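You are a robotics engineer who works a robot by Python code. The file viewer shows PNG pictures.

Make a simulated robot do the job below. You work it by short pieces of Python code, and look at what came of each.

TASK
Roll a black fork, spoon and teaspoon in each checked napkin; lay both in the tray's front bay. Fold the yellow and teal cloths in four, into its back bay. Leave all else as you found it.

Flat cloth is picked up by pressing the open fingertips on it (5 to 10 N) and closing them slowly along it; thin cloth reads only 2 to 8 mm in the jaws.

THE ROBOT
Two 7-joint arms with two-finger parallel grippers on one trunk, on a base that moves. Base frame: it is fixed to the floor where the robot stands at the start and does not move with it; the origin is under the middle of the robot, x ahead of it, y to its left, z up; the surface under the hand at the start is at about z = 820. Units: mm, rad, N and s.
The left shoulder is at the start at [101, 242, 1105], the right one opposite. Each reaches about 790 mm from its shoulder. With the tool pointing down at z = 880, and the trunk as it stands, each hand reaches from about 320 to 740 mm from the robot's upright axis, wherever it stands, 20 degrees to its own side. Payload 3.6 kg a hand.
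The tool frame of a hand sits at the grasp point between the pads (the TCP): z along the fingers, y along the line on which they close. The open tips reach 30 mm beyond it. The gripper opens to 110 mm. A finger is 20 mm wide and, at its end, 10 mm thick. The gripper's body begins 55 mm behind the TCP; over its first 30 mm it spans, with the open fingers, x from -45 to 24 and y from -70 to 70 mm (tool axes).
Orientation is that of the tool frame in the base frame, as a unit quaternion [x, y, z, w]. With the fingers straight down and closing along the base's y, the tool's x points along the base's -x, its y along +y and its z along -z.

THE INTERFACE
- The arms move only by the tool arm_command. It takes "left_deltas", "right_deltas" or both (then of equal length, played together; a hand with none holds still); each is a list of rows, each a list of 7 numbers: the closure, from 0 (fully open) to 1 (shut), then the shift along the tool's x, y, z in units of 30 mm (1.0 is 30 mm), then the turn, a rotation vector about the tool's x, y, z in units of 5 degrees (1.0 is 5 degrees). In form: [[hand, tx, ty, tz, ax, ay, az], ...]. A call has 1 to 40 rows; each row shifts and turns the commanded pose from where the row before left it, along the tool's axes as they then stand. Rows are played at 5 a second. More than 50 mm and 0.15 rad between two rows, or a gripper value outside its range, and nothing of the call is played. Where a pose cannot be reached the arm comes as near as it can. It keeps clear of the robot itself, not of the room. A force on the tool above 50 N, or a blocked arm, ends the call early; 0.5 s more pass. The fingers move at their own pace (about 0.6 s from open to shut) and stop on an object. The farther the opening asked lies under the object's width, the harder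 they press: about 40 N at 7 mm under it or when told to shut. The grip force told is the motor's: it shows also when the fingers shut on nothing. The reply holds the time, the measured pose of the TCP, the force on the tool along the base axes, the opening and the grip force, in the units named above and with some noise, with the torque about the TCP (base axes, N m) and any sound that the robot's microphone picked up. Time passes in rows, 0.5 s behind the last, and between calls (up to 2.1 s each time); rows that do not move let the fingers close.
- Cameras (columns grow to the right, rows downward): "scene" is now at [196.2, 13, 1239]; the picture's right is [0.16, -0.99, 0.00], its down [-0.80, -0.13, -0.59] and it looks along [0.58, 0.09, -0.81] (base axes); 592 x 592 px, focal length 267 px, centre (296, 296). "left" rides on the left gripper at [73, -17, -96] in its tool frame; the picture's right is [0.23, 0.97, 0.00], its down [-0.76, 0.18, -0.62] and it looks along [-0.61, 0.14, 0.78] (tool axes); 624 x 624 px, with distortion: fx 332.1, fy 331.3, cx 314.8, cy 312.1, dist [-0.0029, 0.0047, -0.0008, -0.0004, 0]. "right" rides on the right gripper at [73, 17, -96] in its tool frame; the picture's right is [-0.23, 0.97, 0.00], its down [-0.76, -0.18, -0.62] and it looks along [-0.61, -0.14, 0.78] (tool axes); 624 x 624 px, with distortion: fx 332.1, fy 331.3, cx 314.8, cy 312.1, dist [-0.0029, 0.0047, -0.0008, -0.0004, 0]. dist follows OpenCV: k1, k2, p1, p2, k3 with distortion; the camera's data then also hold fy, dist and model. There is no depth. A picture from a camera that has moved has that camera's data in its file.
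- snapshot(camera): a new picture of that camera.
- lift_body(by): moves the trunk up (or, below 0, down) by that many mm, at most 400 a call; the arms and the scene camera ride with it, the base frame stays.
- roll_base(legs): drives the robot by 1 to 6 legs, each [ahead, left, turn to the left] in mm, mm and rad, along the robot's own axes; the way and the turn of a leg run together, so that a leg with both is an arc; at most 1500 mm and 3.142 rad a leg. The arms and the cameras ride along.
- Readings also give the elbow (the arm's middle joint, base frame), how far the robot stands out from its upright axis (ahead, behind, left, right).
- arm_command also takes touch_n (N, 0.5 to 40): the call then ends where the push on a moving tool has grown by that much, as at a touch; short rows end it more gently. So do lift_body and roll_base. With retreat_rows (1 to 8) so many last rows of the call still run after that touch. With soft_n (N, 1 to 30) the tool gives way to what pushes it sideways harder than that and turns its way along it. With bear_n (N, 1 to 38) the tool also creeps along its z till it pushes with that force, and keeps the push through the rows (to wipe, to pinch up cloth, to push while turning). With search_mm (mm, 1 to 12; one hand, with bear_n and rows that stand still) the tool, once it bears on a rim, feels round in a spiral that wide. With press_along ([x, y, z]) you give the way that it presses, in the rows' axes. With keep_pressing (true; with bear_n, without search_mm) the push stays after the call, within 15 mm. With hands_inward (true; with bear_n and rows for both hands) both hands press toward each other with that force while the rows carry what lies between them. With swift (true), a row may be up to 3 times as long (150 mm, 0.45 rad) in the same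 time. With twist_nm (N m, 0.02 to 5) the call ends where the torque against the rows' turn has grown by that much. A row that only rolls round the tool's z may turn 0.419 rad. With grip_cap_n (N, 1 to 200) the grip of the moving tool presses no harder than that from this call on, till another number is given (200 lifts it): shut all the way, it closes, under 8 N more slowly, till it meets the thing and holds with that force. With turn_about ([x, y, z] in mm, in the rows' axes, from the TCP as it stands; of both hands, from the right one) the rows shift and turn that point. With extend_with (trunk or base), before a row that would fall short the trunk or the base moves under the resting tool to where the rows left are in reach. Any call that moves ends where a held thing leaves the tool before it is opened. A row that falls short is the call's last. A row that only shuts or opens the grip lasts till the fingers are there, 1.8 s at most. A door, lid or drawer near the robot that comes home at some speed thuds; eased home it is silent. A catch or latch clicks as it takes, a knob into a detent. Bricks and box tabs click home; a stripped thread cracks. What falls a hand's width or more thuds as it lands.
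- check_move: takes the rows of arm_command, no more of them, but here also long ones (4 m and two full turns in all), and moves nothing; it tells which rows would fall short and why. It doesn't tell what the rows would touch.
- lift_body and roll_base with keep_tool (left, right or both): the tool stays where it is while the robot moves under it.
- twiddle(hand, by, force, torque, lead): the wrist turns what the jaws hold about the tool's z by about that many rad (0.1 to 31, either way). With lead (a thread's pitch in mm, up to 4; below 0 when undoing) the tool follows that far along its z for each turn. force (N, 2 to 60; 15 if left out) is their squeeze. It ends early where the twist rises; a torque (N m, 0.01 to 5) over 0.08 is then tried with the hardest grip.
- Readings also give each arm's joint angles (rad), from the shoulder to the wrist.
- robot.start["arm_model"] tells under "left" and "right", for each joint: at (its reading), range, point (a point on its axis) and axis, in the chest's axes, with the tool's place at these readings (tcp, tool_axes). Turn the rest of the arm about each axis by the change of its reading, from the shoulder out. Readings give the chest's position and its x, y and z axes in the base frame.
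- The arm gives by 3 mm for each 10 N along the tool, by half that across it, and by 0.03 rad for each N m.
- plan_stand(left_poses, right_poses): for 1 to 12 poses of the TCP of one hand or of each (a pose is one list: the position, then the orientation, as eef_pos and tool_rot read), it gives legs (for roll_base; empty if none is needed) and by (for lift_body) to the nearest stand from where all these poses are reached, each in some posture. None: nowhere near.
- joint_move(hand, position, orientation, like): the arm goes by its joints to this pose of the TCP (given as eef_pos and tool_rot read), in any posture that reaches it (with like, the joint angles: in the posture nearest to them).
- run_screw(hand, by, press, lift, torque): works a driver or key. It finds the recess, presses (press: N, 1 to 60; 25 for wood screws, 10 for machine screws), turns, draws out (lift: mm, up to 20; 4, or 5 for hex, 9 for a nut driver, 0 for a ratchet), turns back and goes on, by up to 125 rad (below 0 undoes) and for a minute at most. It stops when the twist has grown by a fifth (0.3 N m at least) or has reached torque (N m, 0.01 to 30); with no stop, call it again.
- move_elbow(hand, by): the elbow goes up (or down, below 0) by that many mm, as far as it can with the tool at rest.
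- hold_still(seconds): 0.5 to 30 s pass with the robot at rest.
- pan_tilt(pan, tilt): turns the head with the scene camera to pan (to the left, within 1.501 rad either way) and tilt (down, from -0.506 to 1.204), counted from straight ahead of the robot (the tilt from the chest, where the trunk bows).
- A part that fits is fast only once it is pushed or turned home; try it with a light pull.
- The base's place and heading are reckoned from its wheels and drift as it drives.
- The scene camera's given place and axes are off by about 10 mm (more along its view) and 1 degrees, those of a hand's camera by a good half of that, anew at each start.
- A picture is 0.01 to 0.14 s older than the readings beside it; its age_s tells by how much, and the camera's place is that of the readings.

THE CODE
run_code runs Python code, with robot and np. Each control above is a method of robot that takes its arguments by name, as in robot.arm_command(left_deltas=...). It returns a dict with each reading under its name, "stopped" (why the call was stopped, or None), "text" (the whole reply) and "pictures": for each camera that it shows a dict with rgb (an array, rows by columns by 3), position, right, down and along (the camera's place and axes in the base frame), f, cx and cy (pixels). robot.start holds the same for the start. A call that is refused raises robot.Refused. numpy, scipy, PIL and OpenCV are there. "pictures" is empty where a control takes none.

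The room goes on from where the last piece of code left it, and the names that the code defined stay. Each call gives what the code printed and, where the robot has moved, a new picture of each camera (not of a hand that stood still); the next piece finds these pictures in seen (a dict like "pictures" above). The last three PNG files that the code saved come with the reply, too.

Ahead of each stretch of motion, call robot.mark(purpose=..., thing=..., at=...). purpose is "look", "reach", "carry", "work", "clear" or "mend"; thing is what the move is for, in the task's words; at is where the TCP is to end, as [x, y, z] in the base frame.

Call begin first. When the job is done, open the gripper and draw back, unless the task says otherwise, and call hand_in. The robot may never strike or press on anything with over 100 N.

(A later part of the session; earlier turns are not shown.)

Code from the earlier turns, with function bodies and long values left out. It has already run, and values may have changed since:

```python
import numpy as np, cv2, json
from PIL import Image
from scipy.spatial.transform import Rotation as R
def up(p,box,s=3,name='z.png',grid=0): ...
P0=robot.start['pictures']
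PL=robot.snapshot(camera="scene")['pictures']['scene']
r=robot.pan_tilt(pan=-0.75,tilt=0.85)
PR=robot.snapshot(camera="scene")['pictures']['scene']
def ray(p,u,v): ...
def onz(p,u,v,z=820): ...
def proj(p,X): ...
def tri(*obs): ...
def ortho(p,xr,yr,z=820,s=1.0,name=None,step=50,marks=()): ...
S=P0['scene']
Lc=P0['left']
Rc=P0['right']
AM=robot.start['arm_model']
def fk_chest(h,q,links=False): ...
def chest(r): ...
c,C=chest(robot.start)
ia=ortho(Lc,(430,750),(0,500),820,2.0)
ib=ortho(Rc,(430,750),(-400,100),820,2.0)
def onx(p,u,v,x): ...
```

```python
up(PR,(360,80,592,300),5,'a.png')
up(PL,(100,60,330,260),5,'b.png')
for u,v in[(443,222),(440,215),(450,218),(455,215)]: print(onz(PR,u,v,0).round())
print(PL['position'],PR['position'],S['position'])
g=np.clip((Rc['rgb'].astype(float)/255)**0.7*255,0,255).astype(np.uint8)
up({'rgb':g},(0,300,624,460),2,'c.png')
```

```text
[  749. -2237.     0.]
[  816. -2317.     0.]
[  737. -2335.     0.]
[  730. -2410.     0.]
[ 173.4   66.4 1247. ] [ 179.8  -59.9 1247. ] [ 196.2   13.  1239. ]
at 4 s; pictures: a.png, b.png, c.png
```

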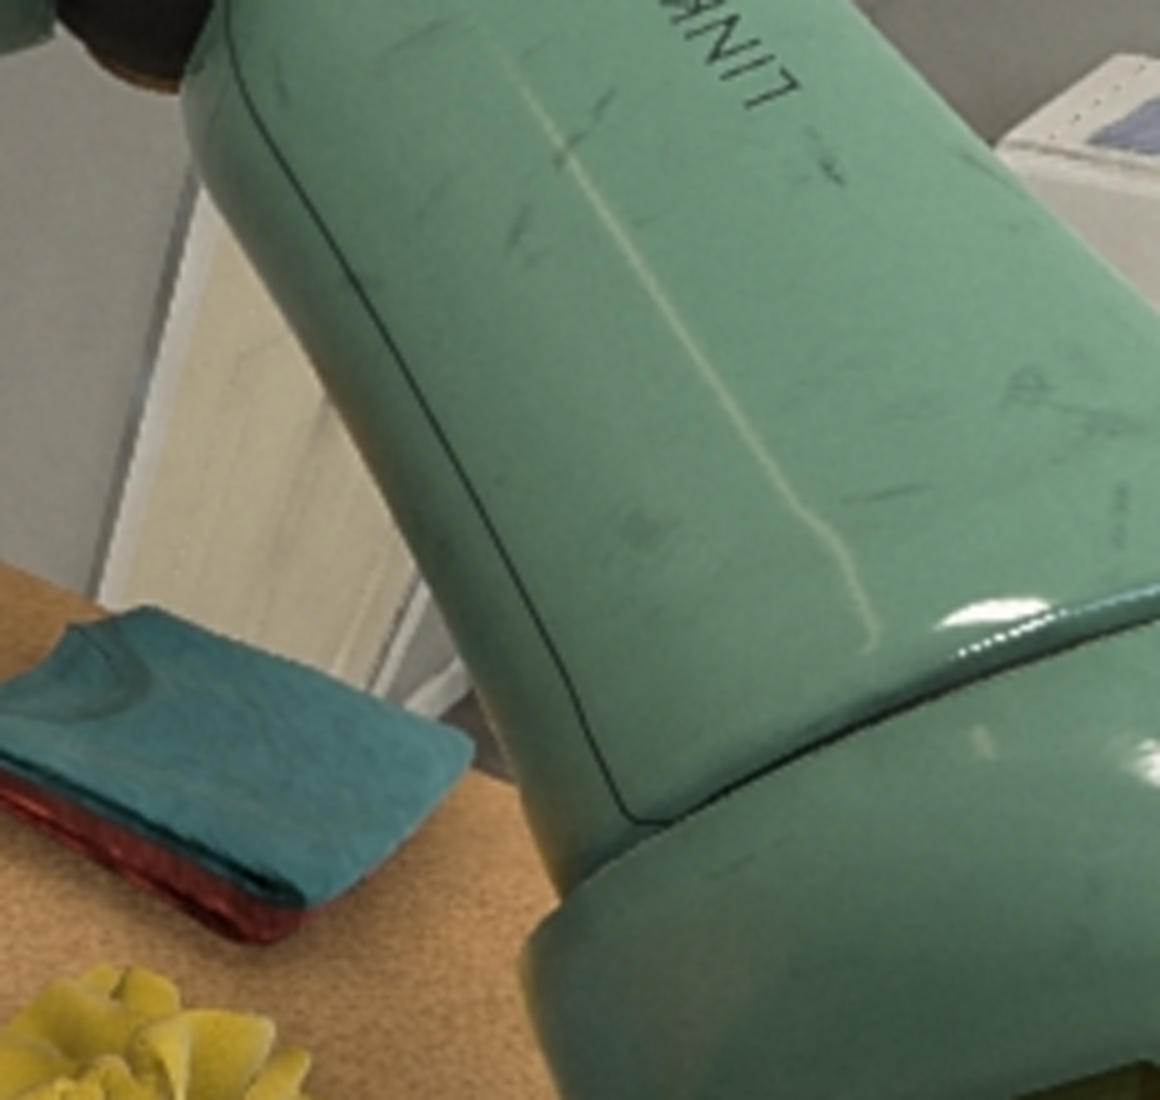

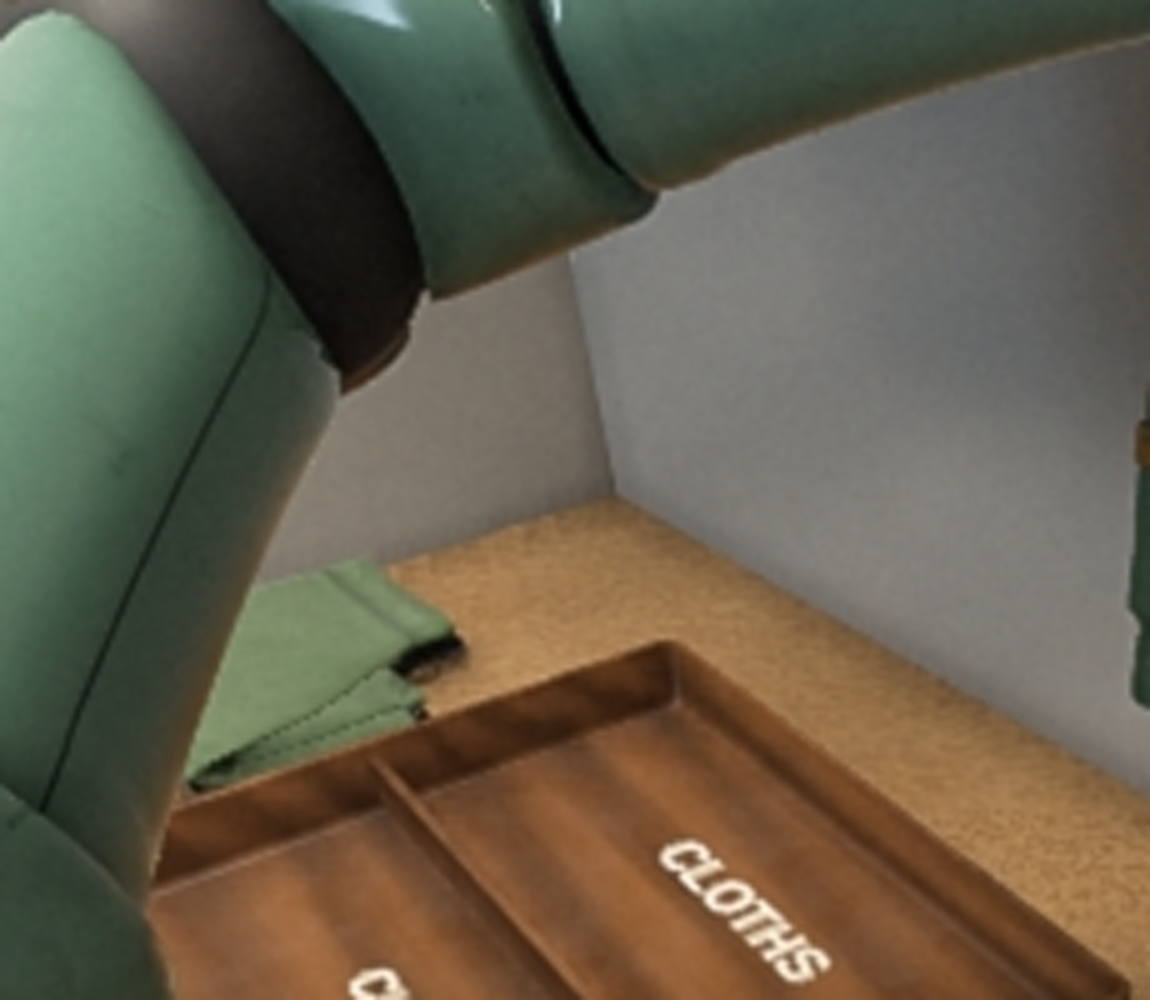

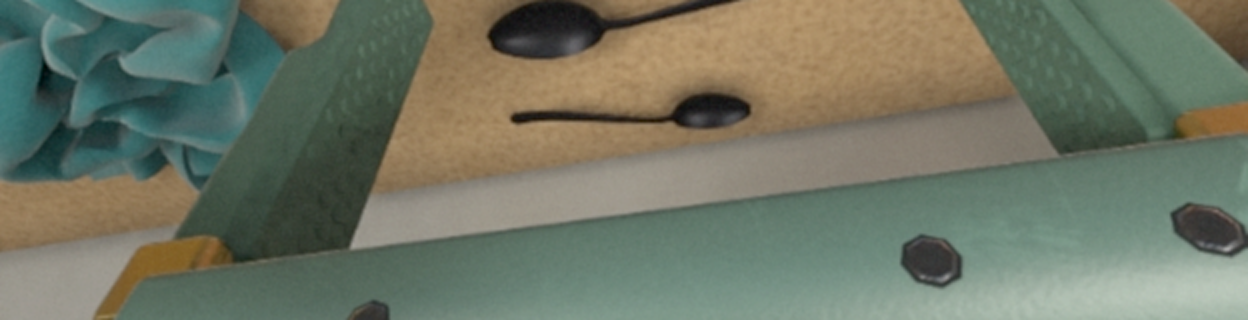

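```python
for u,v in[(10,43),(105,41),(95,24),(150,32),(10,69)]:
    o,d=ray(PR,u,v); print((u,v),'dz/dx',round(d[2]/d[0],4),'dy/dx',round(d[1]/d[0],3))
ST=dict(r)
def pose(h,st=None):
    st=st or ST
    return np.array(st[h+'_eef_pos'],float),R.from_quat(st[h+'_tool_rot'])
R0=R.from_quat([0,1,0,0])
def ori(yaw=0,lean=0,side=0):
    # yaw: deg about base z from the default; lean>0: body leans to the robot (fingers point ahead); side>0: fingers point to +y
    return R.from_euler('x',side,degrees=True)*R.from_euler('y',-lean,degrees=True)*R.from_euler('z',yaw,degrees=True)*R0
def torows(p,o,seq):
    rows=[]
    for P,O,g in seq:
        d=o.inv().apply(np.array(P,float)-p)/30; a=(o.inv()*O).as_rotvec()/np.radians(5)
        rows.append([float(np.clip(g,0,1))]+[float(x) for x in d]+[float(x) for x in a]); p,o=np.array(P,float),O
    return rows
def chk(L=None,Rr=None):
    kw={}
    if L: kw['left_deltas']=torows(*pose('left'),[(P,O,0) for P,O in L])
    if Rr: kw['right_deltas']=torows(*pose('right'),[(P,O,0) for P,O in Rr])
    return robot.check_move(**kw)
t=chk(L=[([495,250,900],ori(-90)),([495,240,850],ori(-90)),([575,200,850],ori(-90)),([645,300,850],ori(-75,22)),([420,200,860],ori(-90))]);print(t.keys());print(t['text'])
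t=chk(Rr=[([510,-80,900],ori(90)),([510,-80,850],ori(90)),([595,-120,850],ori(90)),([655,-150,850],ori(80,22)),([420,-130,860],ori(90))]);print(t['text'])
t=chk(Rr=[([510,-80,900],ori(-90)),([510,-80,850],ori(-90)),([595,-120,850],ori(-90)),([655,-150,850],ori(-100,22)),([420,-130,860],ori(-90))]);print(t['text'])
```

```text
(10, 43) dz/dx -0.0743 dy/dx -0.088
(105, 41) dz/dx -0.0827 dy/dx -0.278
(95, 24) dz/dx -0.0525 dy/dx -0.271
(150, 32) dz/dx -0.0724 dy/dx -0.398
(10, 69) dz/dx -0.1148 dy/dx -0.061
dict_keys(['stopped', 'text', 'every row is in reach', 'pictures'])
every row is in reach
right hand would fall short: row 1, 2, 3, 4, 5 (row 1: joint 7 at its end (1 is at the shoulder); short by 61.0 mm and 0.89 rad; another posture of the arm reaches the last pose; with extend_with the robot looks for a place from which the rows are in reach)
every row is in reach
at 4 s; pictures: scene
```

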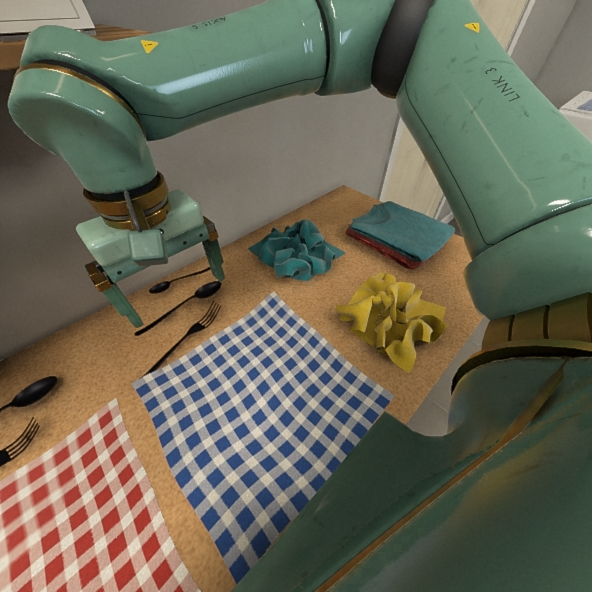

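```python
from scipy.optimize import least_squares
def ik(h,P,O,q0,c=None,C=None,w=0.02,margin=0.05):
    if c is None: c,C=chest(ST)
    Pc=C.T@(np.array(P,float)-c); Oc=C.T@O.as_matrix()
    rg=np.array(AM[h]['range']); lo=rg[:,0]+margin; hi=rg[:,1]-margin
    q=np.clip(np.array(q0,float),lo,hi)
    for it in range(120):
        p,o,pts,ax=fk_chest(h,q,True)
        e=np.r_[(Pc-p)/300,R.from_matrix(Oc@o.T).as_rotvec()]
        if np.linalg.norm(e)<1e-3: break
        J=np.vstack([np.cross(ax,p-pts).T/300,ax.T])
        free=np.ones(7,bool)
        for _ in range(3):
            Jf=J*free; dq=Jf.T@np.linalg.solve(Jf@Jf.T+1e-3*np.eye(6),e)
            bad=((q<=lo)&(dq<0))|((q>=hi)&(dq>0))
            if not bad.any(): break
            free&=~bad
        dq*=min(1,0.3/max(1e-9,np.abs(dq).max())); q=np.clip(q+dq,lo,hi)
    return q,np.linalg.norm(e),c+C@pts[3]
rng=np.random.default_rng(0)
def sols(h,P,O,n=24,**k):
    rg=np.array(AM[h]['range']);out=[]
    for i in range(n):
        q0=np.array(ST[h+'_joint angles']);q0[4:]=rng.uniform(rg[4:,0],rg[4:,1])
        q,e,el=ik(h,P,O,q0,**k)
        if e<2e-3 and not any(np.abs(q[4:]-o[0][4:]).max()<0.8 for o in out): out.append((q,el))
    return out
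for h,y,yaws in(('left',60,(-90,)),('right',-60,(90,-90))):
  for yaw in yaws:
    for lean in(-45,-30,0,50):
        print(h,yaw,lean,[(q.round(2).tolist(),el.round().tolist()) for q,el in sols(h,[470,y,850],ori(yaw,lean),n=12)])
```

```text
left -90 -45 [([1.66, 0.15, -1.76, 1.04, -1.81, 2.29, 1.64], [409.0, 261.0, 1057.0]), ([1.99, -0.06, -2.52, 1.04, -0.91, 1.91, 1.52], [410.0, 207.0, 1141.0])]
left -90 -30 [([1.52, 0.27, -1.44, 1.34, -2.2, 2.28, 1.85], [398.0, 296.0, 1026.0]), ([1.79, 0.25, -1.87, 1.34, 2.69, -1.88, 0.04], [410.0, 291.0, 1095.0])]
left -90 0 [([2.36, 0.03, -2.5, 1.81, -1.16, 0.79, 2.56], [377.0, 232.0, 1253.0]), ([1.47, 0.4, -1.39, 1.81, 2.0, -2.09, 0.51], [385.0, 335.0, 1014.0]), ([1.59, 0.41, -1.53, 1.81, -2.38, 1.91, 2.35], [392.0, 339.0, 1045.0]), ([2.37, 0.01, -2.51, 1.81, 2.41, -0.78, -0.19], [375.0, 229.0, 1255.0])]
left -90 50 [([1.21, 0.44, -1.52, 2.23, 2.47, 2.25, 2.32], [347.0, 347.0, 943.0]), ([2.23, -0.06, -2.47, 2.23, 1.1, -1.53, 1.52], [392.0, 204.0, 1214.0]), ([0.63, 0.25, -0.98, 2.23, 0.51, -2.19, 0.12], [236.0, 295.0, 828.0])]
right 90 -45 [([1.63, 0.16, -1.71, 1.04, -1.88, 2.33, 1.63], [408.0, -262.0, 1050.0])]
right 90 -30 [([1.9, 0.21, -2.03, 1.34, 2.78, -1.75, -0.09], [411.0, -280.0, 1123.0]), ([2.15, -0.01, -2.51, 1.34, -0.82, 1.46, 1.8], [401.0, -221.0, 1190.0])]
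right 90 0 [([1.41, 0.38, -1.32, 1.81, 2.0, -2.17, 0.54], [381.0, -333.0, 1000.0]), ([2.37, 0.02, -2.51, 1.81, 2.4, -0.79, -0.18], [376.0, -231.0, 1254.0]), ([2.37, 0.01, -2.52, 1.81, -1.13, 0.78, 2.55], [375.0, -228.0, 1255.0]), ([1.66, 0.41, -1.61, 1.81, -2.29, 1.82, 2.41], [395.0, -339.0, 1063.0])]
right 90 50 [([0.94, 0.39, -1.26, 2.23, 2.28, 2.27, 2.02], [302.0, -335.0, 884.0]), ([1.41, 0.43, -1.71, 2.23, 1.02, -2.19, 0.95], [372.0, -345.0, 989.0]), ([1.63, 0.38, -1.92, 2.23, 2.81, 2.08, 2.83], [395.0, -331.0, 1045.0])]
right -90 -45 [([1.99, -0.06, -2.52, 1.04, -0.91, 1.91, -1.62], [410.0, -207.0, 1141.0])]
right -90 -30 [([1.66, 0.27, -1.66, 1.34, 2.63, -2.06, -2.95], [406.0, -297.0, 1062.0]), ([2.15, -0.01, -2.52, 1.34, -0.82, 1.46, -1.34], [401.0, -221.0, 1191.0])]
right -90 0 [([2.09, 0.28, -2.14, 1.81, -1.72, 1.23, -0.51], [399.0, -304.0, 1179.0]), ([1.89, 0.37, -1.89, 1.81, 2.03, -1.51, -2.85], [401.0, -328.0, 1125.0]), ([2.37, 0.01, -2.51, 1.81, 2.41, -0.78, 2.95], [375.0, -229.0, 1255.0])]
right -90 50 [([1.99, 0.18, -2.25, 2.23, 1.13, -1.8, -1.81], [409.0, -275.0, 1146.0]), ([0.44, 0.1, -0.8, 2.23, 0.29, -2.06, 2.95], [186.0, -251.0, 804.0]), ([1.61, 0.38, -1.9, 2.23, 2.79, 2.09, -0.34], [393.0, -333.0, 1040.0])]
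at 4 s; pictures: none, as the robot has not moved
```

```python
import re
def rng_test(h,x,y,yaw,side=0):
    out=[]
    for leans in([-10,-20,-25,-30,-35,-40,-45,-50],[10,20,30,35,40,45,50,55,60,70]):
        seq=[([x,y,900],ori(yaw,0,side))]+[([x,y,835]-ori(yaw,l,side).apply([0,0,15]),ori(yaw,l,side)) for l in leans]
        t=chk(L=seq) if h=='left' else chk(Rr=seq)
        m=re.search(r'row (\d+).*?\(row \d+: ([^;]*)',t['text'])
        out.append('all' if not m else (([0]+leans)[int(m.group(1))-1],m.group(2)[:28]))
    return out
for x in(400,450,500,550):
    print(x,'L',rng_test('left',x,60,-90),'R',rng_test('right',x,-60,-90))
    print(x,'L side',rng_test('left',x,60,-90,-15),'R',rng_test('right',x,-60,-90,15))
    print(x,'L out',rng_test('left',x,200,-90),'R',rng_test('right',x,-200,-90))
```

```text
400 L [(-50, 'joint 5 at its end (1 is at '), (50, 'the arm would meet the robot')] R ['all', (50, 'the arm would meet the robot')]
400 L side ['all', (55, 'the arm would meet the robot')] R ['all', (35, 'joint 5 at its end (1 is at ')]
400 L out [(-50, 'joint 5 at its end (1 is at '), (30, 'joint 4 at its end (1 is at ')] R ['all', (30, 'joint 4 at its end (1 is at ')]
450 L [(-50, 'joint 5 at its end (1 is at '), 'all'] R ['all', (60, 'joint 3, 5 at its end (1 is ')]
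450 L side [(-50, 'joint 5 at its end (1 is at '), 'all'] R ['all', (40, 'joint 5 at its end (1 is at ')]
450 L out [(-45, 'joint 5 at its end (1 is at '), (55, 'joint 4 at its end (1 is at ')] R ['all', (40, 'joint 3, 5 at its end (1 is ')]
500 L [(-45, 'joint 5 at its end (1 is at '), 'all'] R ['all', (55, 'joint 3, 5 at its end (1 is ')]
500 L side [(-50, 'joint 5 at its end (1 is at '), 'all'] R ['all', (40, 'joint 5 at its end (1 is at ')]
500 L out [(-45, 'joint 5 at its end (1 is at '), 'all'] R ['all', (40, 'joint 5 at its end (1 is at ')]
550 L [(-40, 'the arm is stretched'), 'all'] R [(-40, 'the arm is stretched'), (55, 'joint 3, 5 at its end (1 is ')]
550 L side [(-45, 'the arm is stretched'), 'all'] R [(-45, 'the arm is stretched'), (45, 'joint 5 at its end (1 is at ')]
550 L out [(-40, 'joint 5 at its end (1 is at '), 'all'] R [(-50, 'joint 6 at its end (1 is at '), (45, 'joint 3, 5 at its end (1 is ')]
at 4 s; pictures: scene
```

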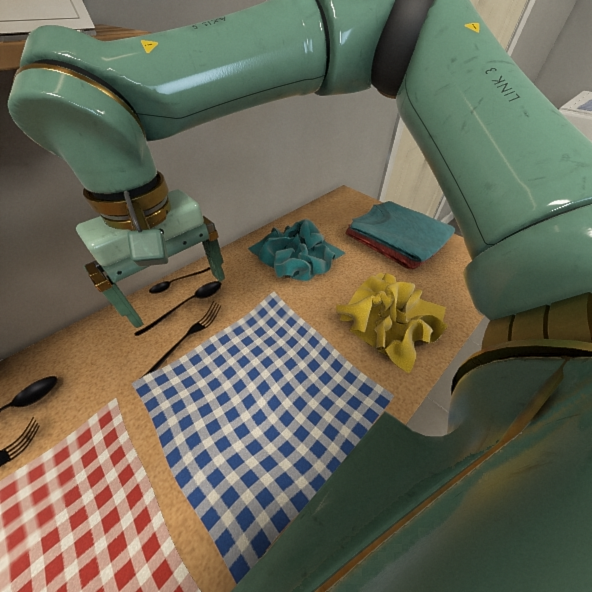

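```python
def drawpts(p,pts,box=None,s=3,name='a.png',gamma=1.0):
    box=box or (0,0,p['rgb'].shape[1],p['rgb'].shape[0]);x0,y0,x1,y1=box
    rgb=p['rgb'] if gamma==1 else ((p['rgb']/255.)**gamma*255).astype(np.uint8)
    im=cv2.resize(np.ascontiguousarray(rgb[y0:y1,x0:x1]),None,fx=s,fy=s,interpolation=cv2.INTER_CUBIC)
    for X in pts:
        u,v=proj(p,X); cv2.drawMarker(im,(int((u-x0+.5)*s),int((v-y0+.5)*s)),(255,0,255),cv2.MARKER_CROSS,9,1)
    if name: Image.fromarray(im).save(name)
    return im
def tips(h,st=None):
    st=st or ST;P,O=pose(h,st);g=st[h+'_finger_gap']/2
    return [P+O.apply([a,b*(g+t),30]) for a in(-10,10) for b in(-1,1) for t in(0,10)]
i1=drawpts(Lc,tips('left',robot.start),(80,170,560,380),2.5,None);i2=drawpts(Rc,tips('right',robot.start),(80,170,560,380),2.5,None)
Image.fromarray(np.vstack([i1,i2])).save('a.png')
drawpts(S,tips('left',robot.start)+tips('right',robot.start),(40,130,520,310),2.5,'b.png')
print('fork L neck',tri((S,224,282),(Lc,238,138)));print('fork L tip',tri((S,261,274),(Lc,134,147)))
print('spoon L end',tri((S,200,255),(Lc,306,229)));print('spoon L tip',tri((S,285,259),(Lc,106,191)))
print('tsp L neck',tri((S,200,226),(Lc,314,301)));print('tsp L end',tri((S,242,224),(Lc,237,304)))
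print('fork R neck',tri((S,381,297),(Rc,348,233)))
print('spoon R end',tri((S,345,268),(Rc,431,283)));print('spoon R neck',tri((S,410,271),(Rc,302,312)))
print('tsp R neck',tri((S,398,245),(Rc,336,358)));print('tsp R end',tri((S,440,255),(Rc,256,359)))
q0=np.array(ST['right_joint angles'])
for qq in([2.0,0.35,-2.0,1.6,2.2,-1.4,0.2],):
    q1,e,el=ik('right',[505,-70,935],ori(100),qq);print(q1.round(2),e,el.round())
    for s in np.linspace(0,1,9):
        P,O,pts,ax=fk_chest('right',q0+(q1-q0)*s,True);print((c+C@P).round(),(C@O)[:,2].round(2),(c+C@pts[5]).round())
```

```text
fork L neck (array([501.3, 209.4, 822.6]), [3.4, 3.4])
fork L tip (array([519.4, 133. , 844.2]), [0.4, 0.4])
spoon L end (array([570.9, 286.1, 817.8]), [1.7, 1.7])
spoon L tip (array([570.6,  97.5, 834.6]), [3.2, 3.2])
tsp L neck (array([653.3, 314.4, 826.7]), [1.1, 1.1])
tsp L end (array([688.3, 224.7, 815.4]), [1.6, 1.6])
fork R neck (array([514.2, -96.9, 829.5]), [3.3, 3.3])
spoon R end (array([583.3, -27.4, 824.9]), [4.2, 4.2])
spoon R neck (array([ 582.3, -153.8,  837.2]), [3.2, 3.2])
tsp R neck (array([ 632.4, -129.1,  857. ]), [2.7, 2.7])
tsp R end (array([ 633.6, -218. ,  839.9]), [2.5, 2.5])
[ 2.12  0.36 -1.91  1.7   2.31 -1.57 -0.03] 0.00022646560368778674 [ 390. -327. 1190.]
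[ 463. -111.  995.] [-0.  0. -1.] [ 463. -112. 1185.]
[ 429.  -32. 1008.] [-0.21  0.39 -0.9 ] [ 469. -106. 1178.]
[ 424.   38. 1052.] [-0.27  0.73 -0.62] [ 475. -101. 1171.]
[ 463.   82. 1100.] [-0.09  0.94 -0.33] [ 481.  -96. 1163.]
[ 531.   89. 1117.] [ 0.24  0.95 -0.2 ] [ 486.  -91. 1156.]
[ 592.   63. 1088.] [ 0.53  0.78 -0.32] [ 491.  -86. 1148.]
[ 611.   18. 1025.] [ 0.6   0.52 -0.61] [ 496.  -81. 1141.]
[575. -31. 964.] [ 0.39  0.24 -0.89] [ 501.  -75. 1133.]
[505. -70. 935.] [ 0.  0. -1.] [ 505.  -70. 1125.]
at 4 s; pictures: a.png, b.png
```

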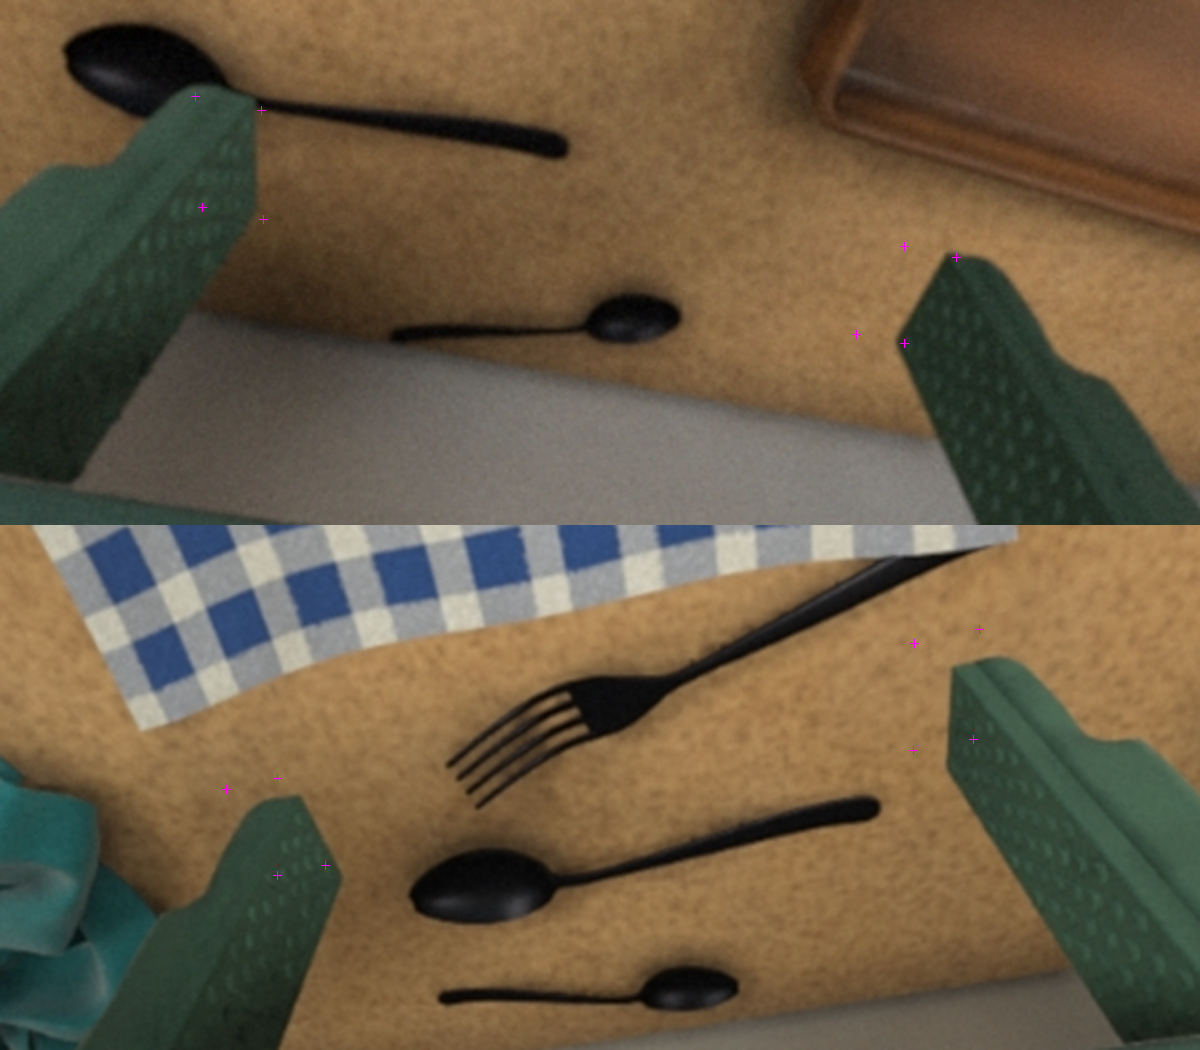

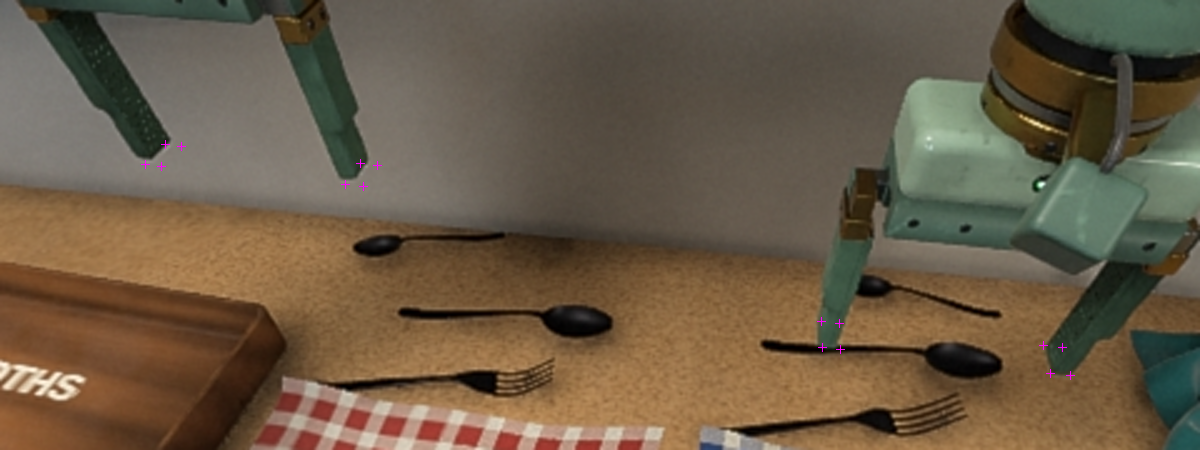

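```python
from scipy.spatial.transform import Slerp
from scipy.interpolate import PchipInterpolator
G={'left':0.0,'right':0.0}
def gap2c(g): return float(np.clip(1-g/110,0,1))
def upd(r,show=True):
    global ST
    for k,v in r.items():
        if k not in('pictures',): ST[k]=v
    if show: rep(r)
    return r
def rep(r):
    s=f"t={r.get('t')} stopped={r.get('stopped')}"
    for h in('left','right'):
        if h+'_eef_pos' in r: s+=f"\n {h[0]} {r[h+'_eef_pos']} F{r[h+'_contact_force']} gap {r[h+'_finger_gap']} grip {r[h+'_grip_force']}"
    known=('t:','left_','right_','trunk travel','robot x','stands out','chest ','head pan')
    ex=[l for l in r['text'].split('\n') if l.strip() and not l.startswith(known)]
    print(s,*ex,sep='\n  ')
def dense(h,wps,v=35,w=0.13,start=None,ease=True):
    # wps: (pos, rot or None, gap in mm or None); a smooth curve through them
    p,o=start or pose(h); Ps=[p];Os=[o];gs=[G[h]]
    for P,O,g in wps:
        Ps.append(np.array(P,float));Os.append(O if O is not None else Os[-1]);gs.append(gs[-1] if g is None else gap2c(g))
    ds=[max(np.linalg.norm(Ps[i+1]-Ps[i])/v,(Os[i].inv()*Os[i+1]).magnitude()/w,abs(gs[i+1]-gs[i])/0.3,0.3) for i in range(len(wps))]
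    return np.array(Ps),Os,np.array(gs),np.array(ds)
def move(L=None,Rr=None,v=30,w=0.11,hold=0,show=True,dry=False,start={},**kw):
    D={h:dense(h,x,v,w,start.get(h)) for h,x in(('left',L),('right',Rr)) if x}
    if len({len(d[3]) for d in D.values()})==1:
        m=np.max([d[3] for d in D.values()],0); D={h:(d[0],d[1],d[2],m) for h,d in D.items()}
    n=max(1,int(np.ceil(max(d[3].sum() for d in D.values()))))
    while True:
        u=np.arange(1,n+1)/n
        if n>3: u=0.7*u+0.3*(0.5-0.5*np.cos(np.pi*u))
        out={};ok=True
        for h,(Ps,Os,gs,ds) in D.items():
            T=np.r_[0,np.cumsum(ds)];T/=T[-1];uu=np.clip(u,0,1)
            pp=PchipInterpolator(T,Ps)(uu);oo=Slerp(T,R.concatenate(Os))(uu);gg=np.interp(uu,T,gs)
            rows=torows(Ps[0],Os[0],[(pp[i],oo[i],gg[i]) for i in range(n)]);a=np.array(rows)
            if np.linalg.norm(a[:,1:4],axis=1).max()*30>48 or np.linalg.norm(a[:,4:],axis=1).max()*np.radians(5)>0.147: ok=False
            out[h+'_deltas']=rows+[[rows[-1][0]]+[0]*6]*hold
        if ok: break
        n+=1
    if dry:
        t=robot.check_move(**{k:x[:40] for k,x in out.items()});print(n,'rows:',t['text']);return t
    N=n+hold
    for i in range(0,N,40):
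        r=robot.arm_command(**{k:x[i:i+40] for k,x in out.items()},**kw); upd(r,False)
        if r['stopped']: break
    for h in D: G[h]=D[h][2][-1]
    if show: rep(r)
    return r
def grip(L=None,Rr=None,n=2,show=True,**kw):
    out={}
    for h,g in(('left',L),('right',Rr)):
        if g is not None: G[h]=gap2c(g); out[h+'_deltas']=[[G[h]]+[0]*6]*n
    return upd(robot.arm_command(**out,**kw),show)
def snap(c): return robot.snapshot(camera=c)['pictures'][c]
robot.mark(purpose="look",thing="forks and napkins",at=[464,-111,995])
upd(robot.pan_tilt(pan=0.1,tilt=0.95),False)
q1,e,el=ik('right',[510,-80,918],ori(104),[2.0,0.35,-2.0,1.6,2.2,-1.4,0.2]);print(q1.round(2),e)
robot.mark(purpose="reach",thing="fork for the blue napkin",at=[510,-80,918])
r=upd(robot.joint_move(hand='right',position=[510,-80,918],orientation=ori(104).as_quat().tolist(),like=q1.tolist()));print(r['right_joint angles'])
robot.mark(purpose="reach",thing="fork for the red napkin",at=[497,226,918])
r=move(L=[([497,226,918],ori(-78),50)])
```

```text
[ 2.07  0.39 -1.92  1.7   2.26 -1.56 -0.12] 0.00012524736850440572
t=10.1 stopped=None
 l [495.4, 278.5, 1045.1] F[0.0, 0.0, -0.1] gap 109.9 grip 0.1
 r [510.8, -80.1, 917.7] F[0.0, 0.1, 0.1] gap 109.9 grip 0.0
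[2.056, 0.394, -1.894, 1.7, 2.251, -1.583, -0.106]
t=13.8 stopped=None
 l [496.6, 226.0, 919.1] F[0.0, -0.1, 0.1] gap 49.9 grip 0.3
 r [510.3, -80.0, 917.3] F[0.1, -0.1, -0.1] gap 109.9 grip 0.0
  left joints allow a turn about the tool's z of: [3.84, -2.793]
  the left wrist leant on something, up to 5 N
at 14 s; pictures: scene, right, left
```

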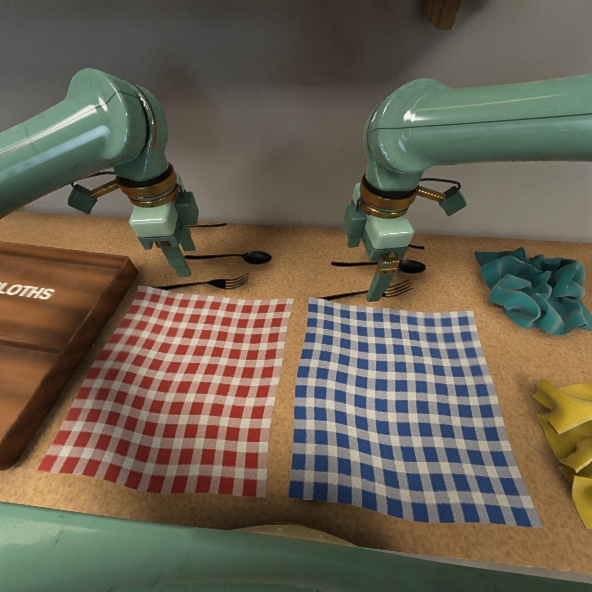

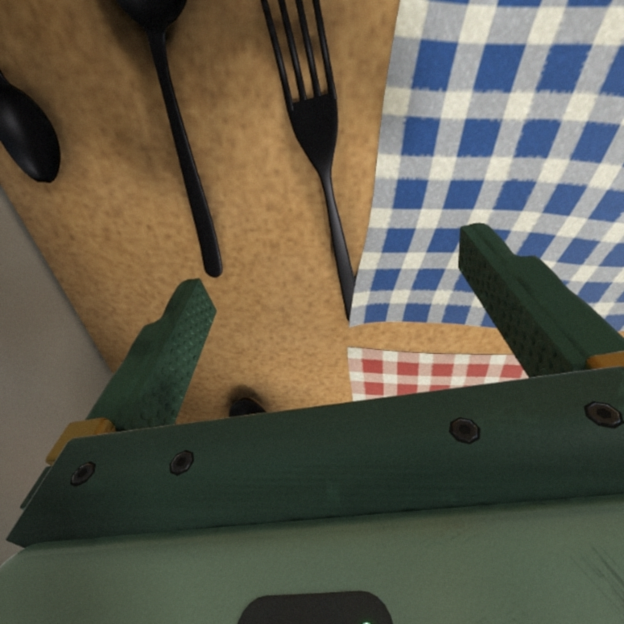

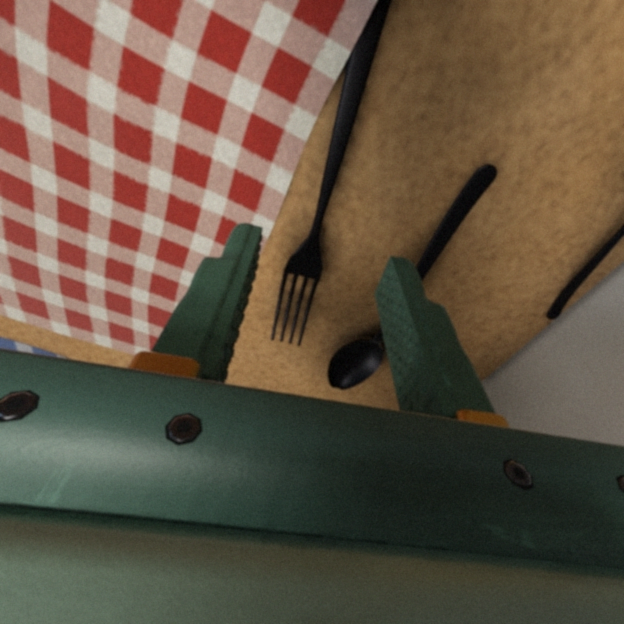

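```python
S1,L1,R1=seen['scene'],seen['left'],seen['right'];ST1=dict(ST)
def gridup(p,box,s=4,name=None,step=20,gamma=1.0):
    x0,y0,x1,y1=box
    im=drawpts(p,[],box,s,None,gamma)
    for x in range((x0//step+1)*step,x1,step):
        X=int((x-x0+.5)*s);cv2.line(im,(X,0),(X,8),(0,255,0),1);cv2.putText(im,str(x),(X-12,20),0,0.4,(0,255,0),1)
        for y in range((y0//step+1)*step,y1,step): cv2.circle(im,(X,int((y-y0+.5)*s)),1,(0,255,0),-1)
    for y in range((y0//step+1)*step,y1,step):
        Y=int((y-y0+.5)*s);cv2.putText(im,str(y),(2,Y+4),0,0.4,(0,255,0),1)
    if name: Image.fromarray(im).save(name)
    return im
gridup(L1,(220,140,580,400),3.3,'a.png',gamma=0.7)
gridup(R1,(20,0,500,380),2.6,'b.png',gamma=0.7)
gridup(S1,(120,200,500,340),3.3,'c.png',gamma=0.8)
```

```text
at 14 s; pictures: a.png, b.png, c.png
```

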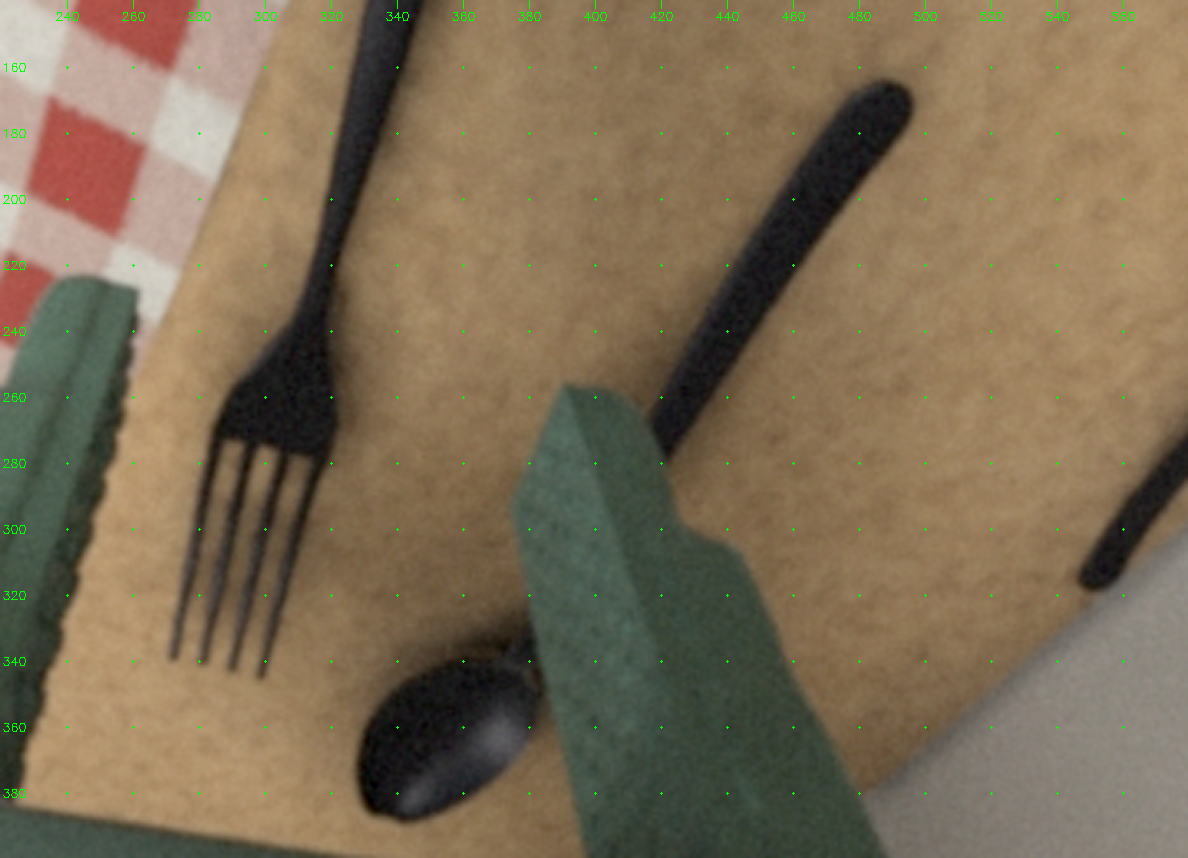

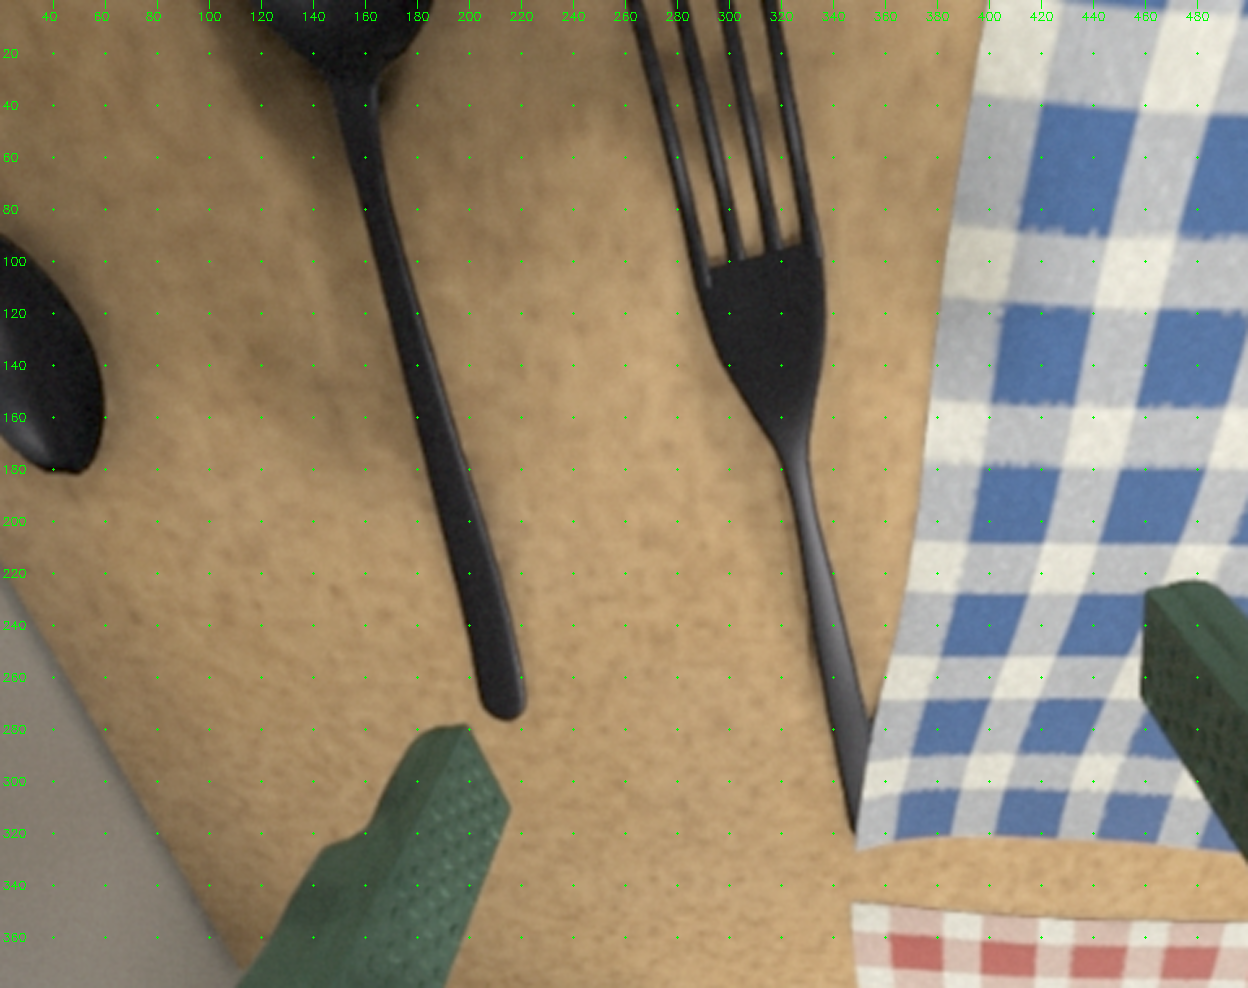

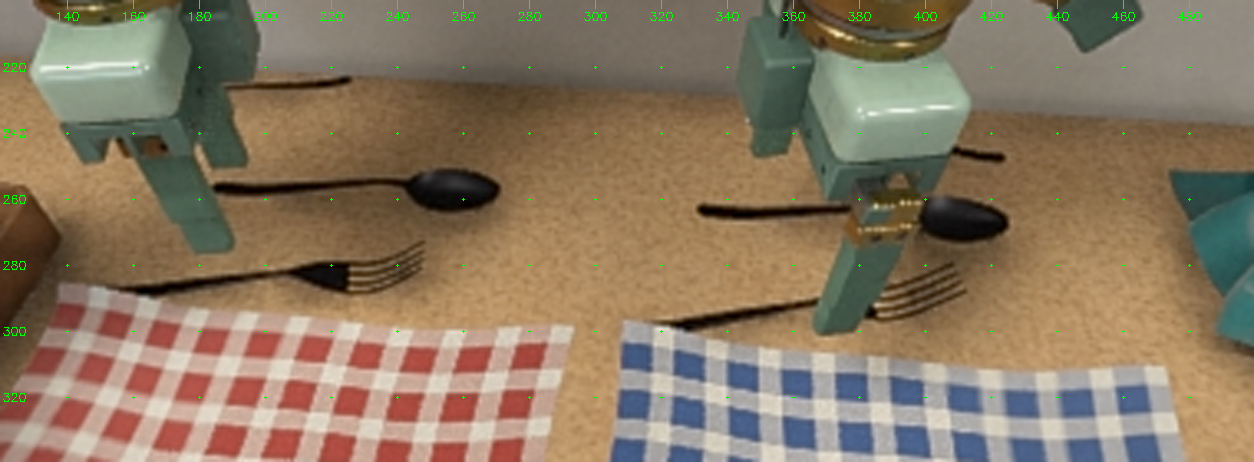

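```python
CAL={k:np.zeros(6) for k in('scene','left','right')}
def corr(p,d):
    M=np.array([p['right'],p['down'],p['along']],float).T
    u,_,vt=np.linalg.svd(M);M=u@vt
    M2=M@R.from_rotvec(np.radians(d[3:])).as_matrix()
    q=dict(p);q['position']=np.array(p['position'])+M@d[:3];q['right'],q['down'],q['along']=M2.T
    return q
V={'S':('scene',S),'S1':('scene',S1),'PL':('scene',PL),'PR':('scene',PR),'Lc':('left',Lc),'L1':('left',L1),'Rc':('right',Rc),'R1':('right',R1)}
F={'RFR':dict(S=(305,301.3),S1=(293.3,298.3),Lc=(16,57),Rc=(524,162),R1=(347,347),PL=(448.5,384),PR=(116,398)),
'RFL':dict(S=(153.5,281),S1=(137.5,285.3),Lc=(397,152),PL=(318.5,282)),
'BFL':dict(S=(321,301),S1=(308.8,296.8),Rc=(486,176),R1=(349,327),PL=(468.5,394),PR=(132,384)),
'BFR':dict(S=(489,323),S1=(473,310.5),Rc=(137,252),PR=(274,291.5)),
'spLend':dict(S=(199.5,255),S1=(184.5,256.5),Lc=(307,229),L1=(492,166),PL=(365.5,280)),
'spLtip':dict(S=(285,259),S1=(271,257),Lc=(106,191),L1=(337,387),PL=(447,327)),
'tsLend':dict(S=(242,224),S1=(226,223.7),Lc=(237,304),L1=(550,318)),
'fLt1':dict(S=(261,274),S1=(248,273),Lc=(136,147),L1=(299,346)),
'fLt2':dict(S1=(247,281),Lc=(133,120),L1=(272,340)),
'spRend':dict(S=(345,268),S1=(331,263),Rc=(432,283),R1=(215,276)),
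'tsRtip':dict(Rc=(376,354),R1=(47,182)),
'spRneck':dict(S=(410,271),Rc=(302,312),R1=(156,32)),
'fRneck':dict(S=(381,297),Rc=(348,233),R1=(324,175)),
'fLneck':dict(S1=(207,282),Lc=(238,138),L1=(315,236)),
'tsLneck':dict(S=(200,226),Lc=(314,301),PL=(379,255)),
'tsRneck':dict(S=(398,245),Rc=(336,358),PR=(170,283)),
'tsRend':dict(S=(440,255.5),S1=(424,247),Rc=(255,359)),
}
def tp(h,st,a,b): P,O=pose(h,st);return P+O.apply([a,b*st[h+'_finger_gap']/2,30])
def cr(x,y): return (80+x/2.5-.5,170+y/2.5-.5)
s0=robot.start
KN=[('Lc',tp('left',s0,10,-1),cr(256,103)),('Lc',tp('left',s0,-10,-1),cr(256,213)),('Lc',tp('left',s0,10,1),cr(948,254)),('Lc',tp('left',s0,-10,1),cr(897,343)),
('L1',tp('left',ST1,10,-1),(261,228)),('L1',tp('left',ST1,10,1),(391,256)),('L1',tp('left',ST1,-10,1),(375,294)),
('R1',tp('right',ST1,10,-1),(199,278)),('R1',tp('right',ST1,-10,-1),(216,311)),('R1',tp('right',ST1,10,1),(460,227)),('R1',tp('right',ST1,-10,1),(458,266))]
names=list(F);cams=['scene','left','right'];vn=list(V)
X0=np.array([tri(*[(V[k][1],*uv) for k,uv in F[n].items()])[0] for n in names])
def res(x):
    d={c_:x[6*i:6*i+6] for i,c_ in enumerate(cams)};off=dict(zip(['Lc','L1','Rc','R1'],x[18:30].reshape(4,3)));X=x[30:].reshape(-1,3)
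    P={k:corr(V[k][1],d[V[k][0]]) for k in V};r_=[]
    for n,Xi in zip(names,X):
        for k,uv in F[n].items(): r_+=list((proj(P[k],Xi-off.get(k,0))-uv)/1.0)
        if n in('RFR','BFR'): r_.append((Xi[2]-823)/4)
    for k,Xi,uv in KN: r_+=list((proj(P[k],Xi)-uv)/2.0)
    r_+=list(d['scene']/[6,6,9,.6,.6,.6])+list(d['left']/[4,4,5,.4,.4,.4])+list(d['right']/[4,4,5,.4,.4,.4])+list(x[18:30]/2.0)
    return np.array(r_)
so=least_squares(res,np.r_[np.zeros(30),X0.ravel()],loss='soft_l1')
for i,c_ in enumerate(cams): CAL[c_]=so.x[6*i:6*i+6];print(c_,CAL[c_].round(2))
print(so.x[18:30].reshape(4,3).round(1),np.sqrt(np.mean(so.fun**2)))
for n,Xi in zip(names,so.x[30:].reshape(-1,3)):print(n,Xi.round(1))
def cam(c_,p=None): return corr(p if p is not None else snap(c_),CAL[c_])
ia=ortho(cam('left',L1),(430,720),(80,380),826,2.2,step=20);ib=ortho(cam('right',R1),(430,720),(-220,80),826,2.2,step=20)
Image.fromarray(np.hstack([ia,ib])).save('a.png')
```

```text
scene [ 6.01  0.78  4.8  -0.   -0.3  -0.13]
left [-2.01 -1.44 10.79 -0.07 -0.57 -0.33]
right [-4.56 -3.65  2.28 -0.18 -0.3  -0.55]
[[-0.  -0.8  0.2]
 [ 0.4 -0.3  0.8]
 [-1.6 -0.4 -0.6]
 [ 1.   0.9  1.6]] 0.5871495098866023
RFR [488.6  38.4 815.9]
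RFL [482.9 341.8 824. ]
BFL [490.    8.9 823.3]
BFR [ 492.7 -290.5  819.9]
spLend [572.6 282.2 816.9]
spLtip [575.2  95.5 830.2]
tsLend [684.8 220.5 818.7]
fLt1 [525.9 130.5 836.2]
fLt2 [506.2 129.3 837.3]
spRend [585.2 -30.4 817.9]
tsRtip [666.2 -93.6 823.8]
spRneck [ 585.3 -158.8  829.4]
fRneck [ 512.6 -101.5  826. ]
fLneck [502.1 208.9 827.4]
tsLneck [651.6 308.2 827.9]
tsRneck [ 650.4 -137.1  835.6]
tsRend [ 655.3 -234.1  814.1]
at 14 s; pictures: a.png
```

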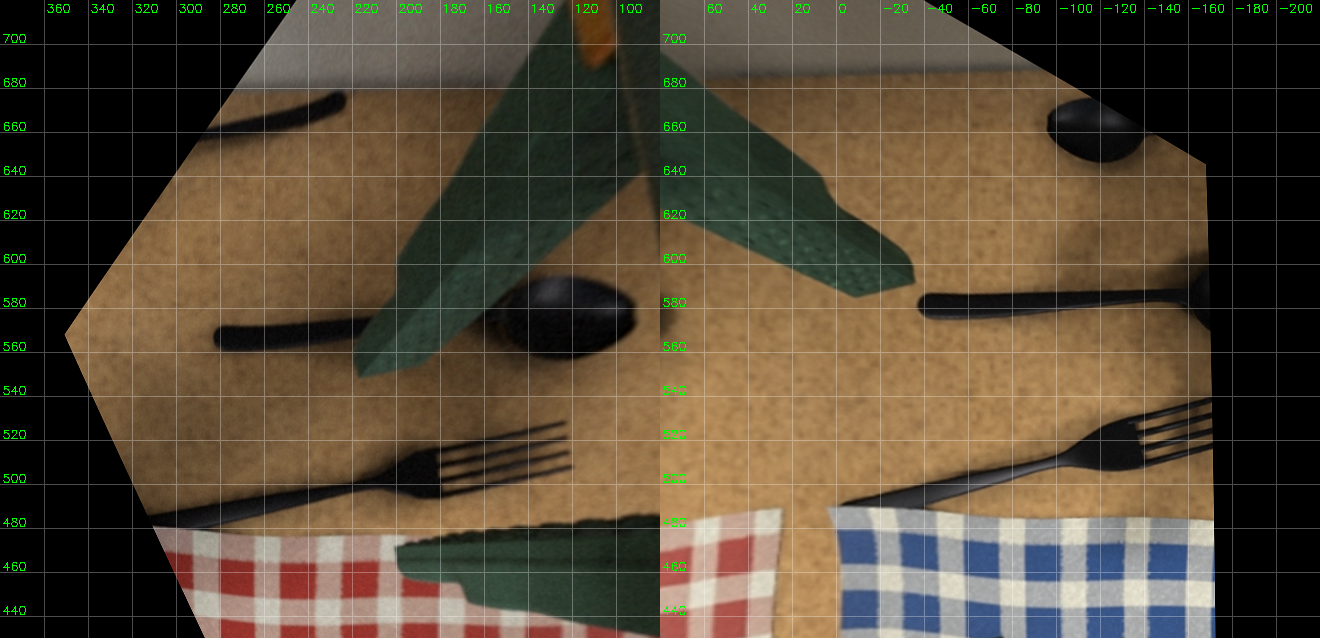

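```python
robot.mark(purpose="reach",thing="forks",at=[499.5,222,848])
r=move(L=[([499.5,222,862],ori(-78),21)],Rr=[([510,-88,862],ori(103.5),21)],v=18)
r=move(L=[([499.5,222,840],None,None)],Rr=[([510,-88,840],None,None)],v=3,touch_n=3)
```

```text
t=15.7 stopped=None
 l [499.5, 221.9, 862.4] F[0.2, 0.0, 0.1] gap 20.9 grip 0.0
 r [510.6, -88.3, 863.3] F[0.1, -0.1, -0.3] gap 20.9 grip 0.1
  left joints allow a turn about the tool's z of: [3.665, -2.793]
  right joints allow a turn about the tool's z of: [3.491, -3.142]
t=17.6 stopped=stopped in row 7 (right hand): the force on the tool changed by as much as was asked; the commanded pose now lies on the row's line, as far along as the tool got
 l [499.3, 222.1, 847.6] F[-0.7, 0.1, 2.1] gap 21.2 grip 0.5
 r [509.8, -88.0, 848.3] F[-0.7, -0.5, 1.7] gap 20.9 grip 0.7
  left joints allow a turn about the tool's z of: [3.665, -2.793]
  right joints allow a turn about the tool's z of: [3.491, -3.142]
  stopped in row 7 (right hand): the force on the tool changed by as much as was asked; the commanded pose now lies on the row's line, as far along as the tool got
at 18 s; pictures: scene, right, left
```

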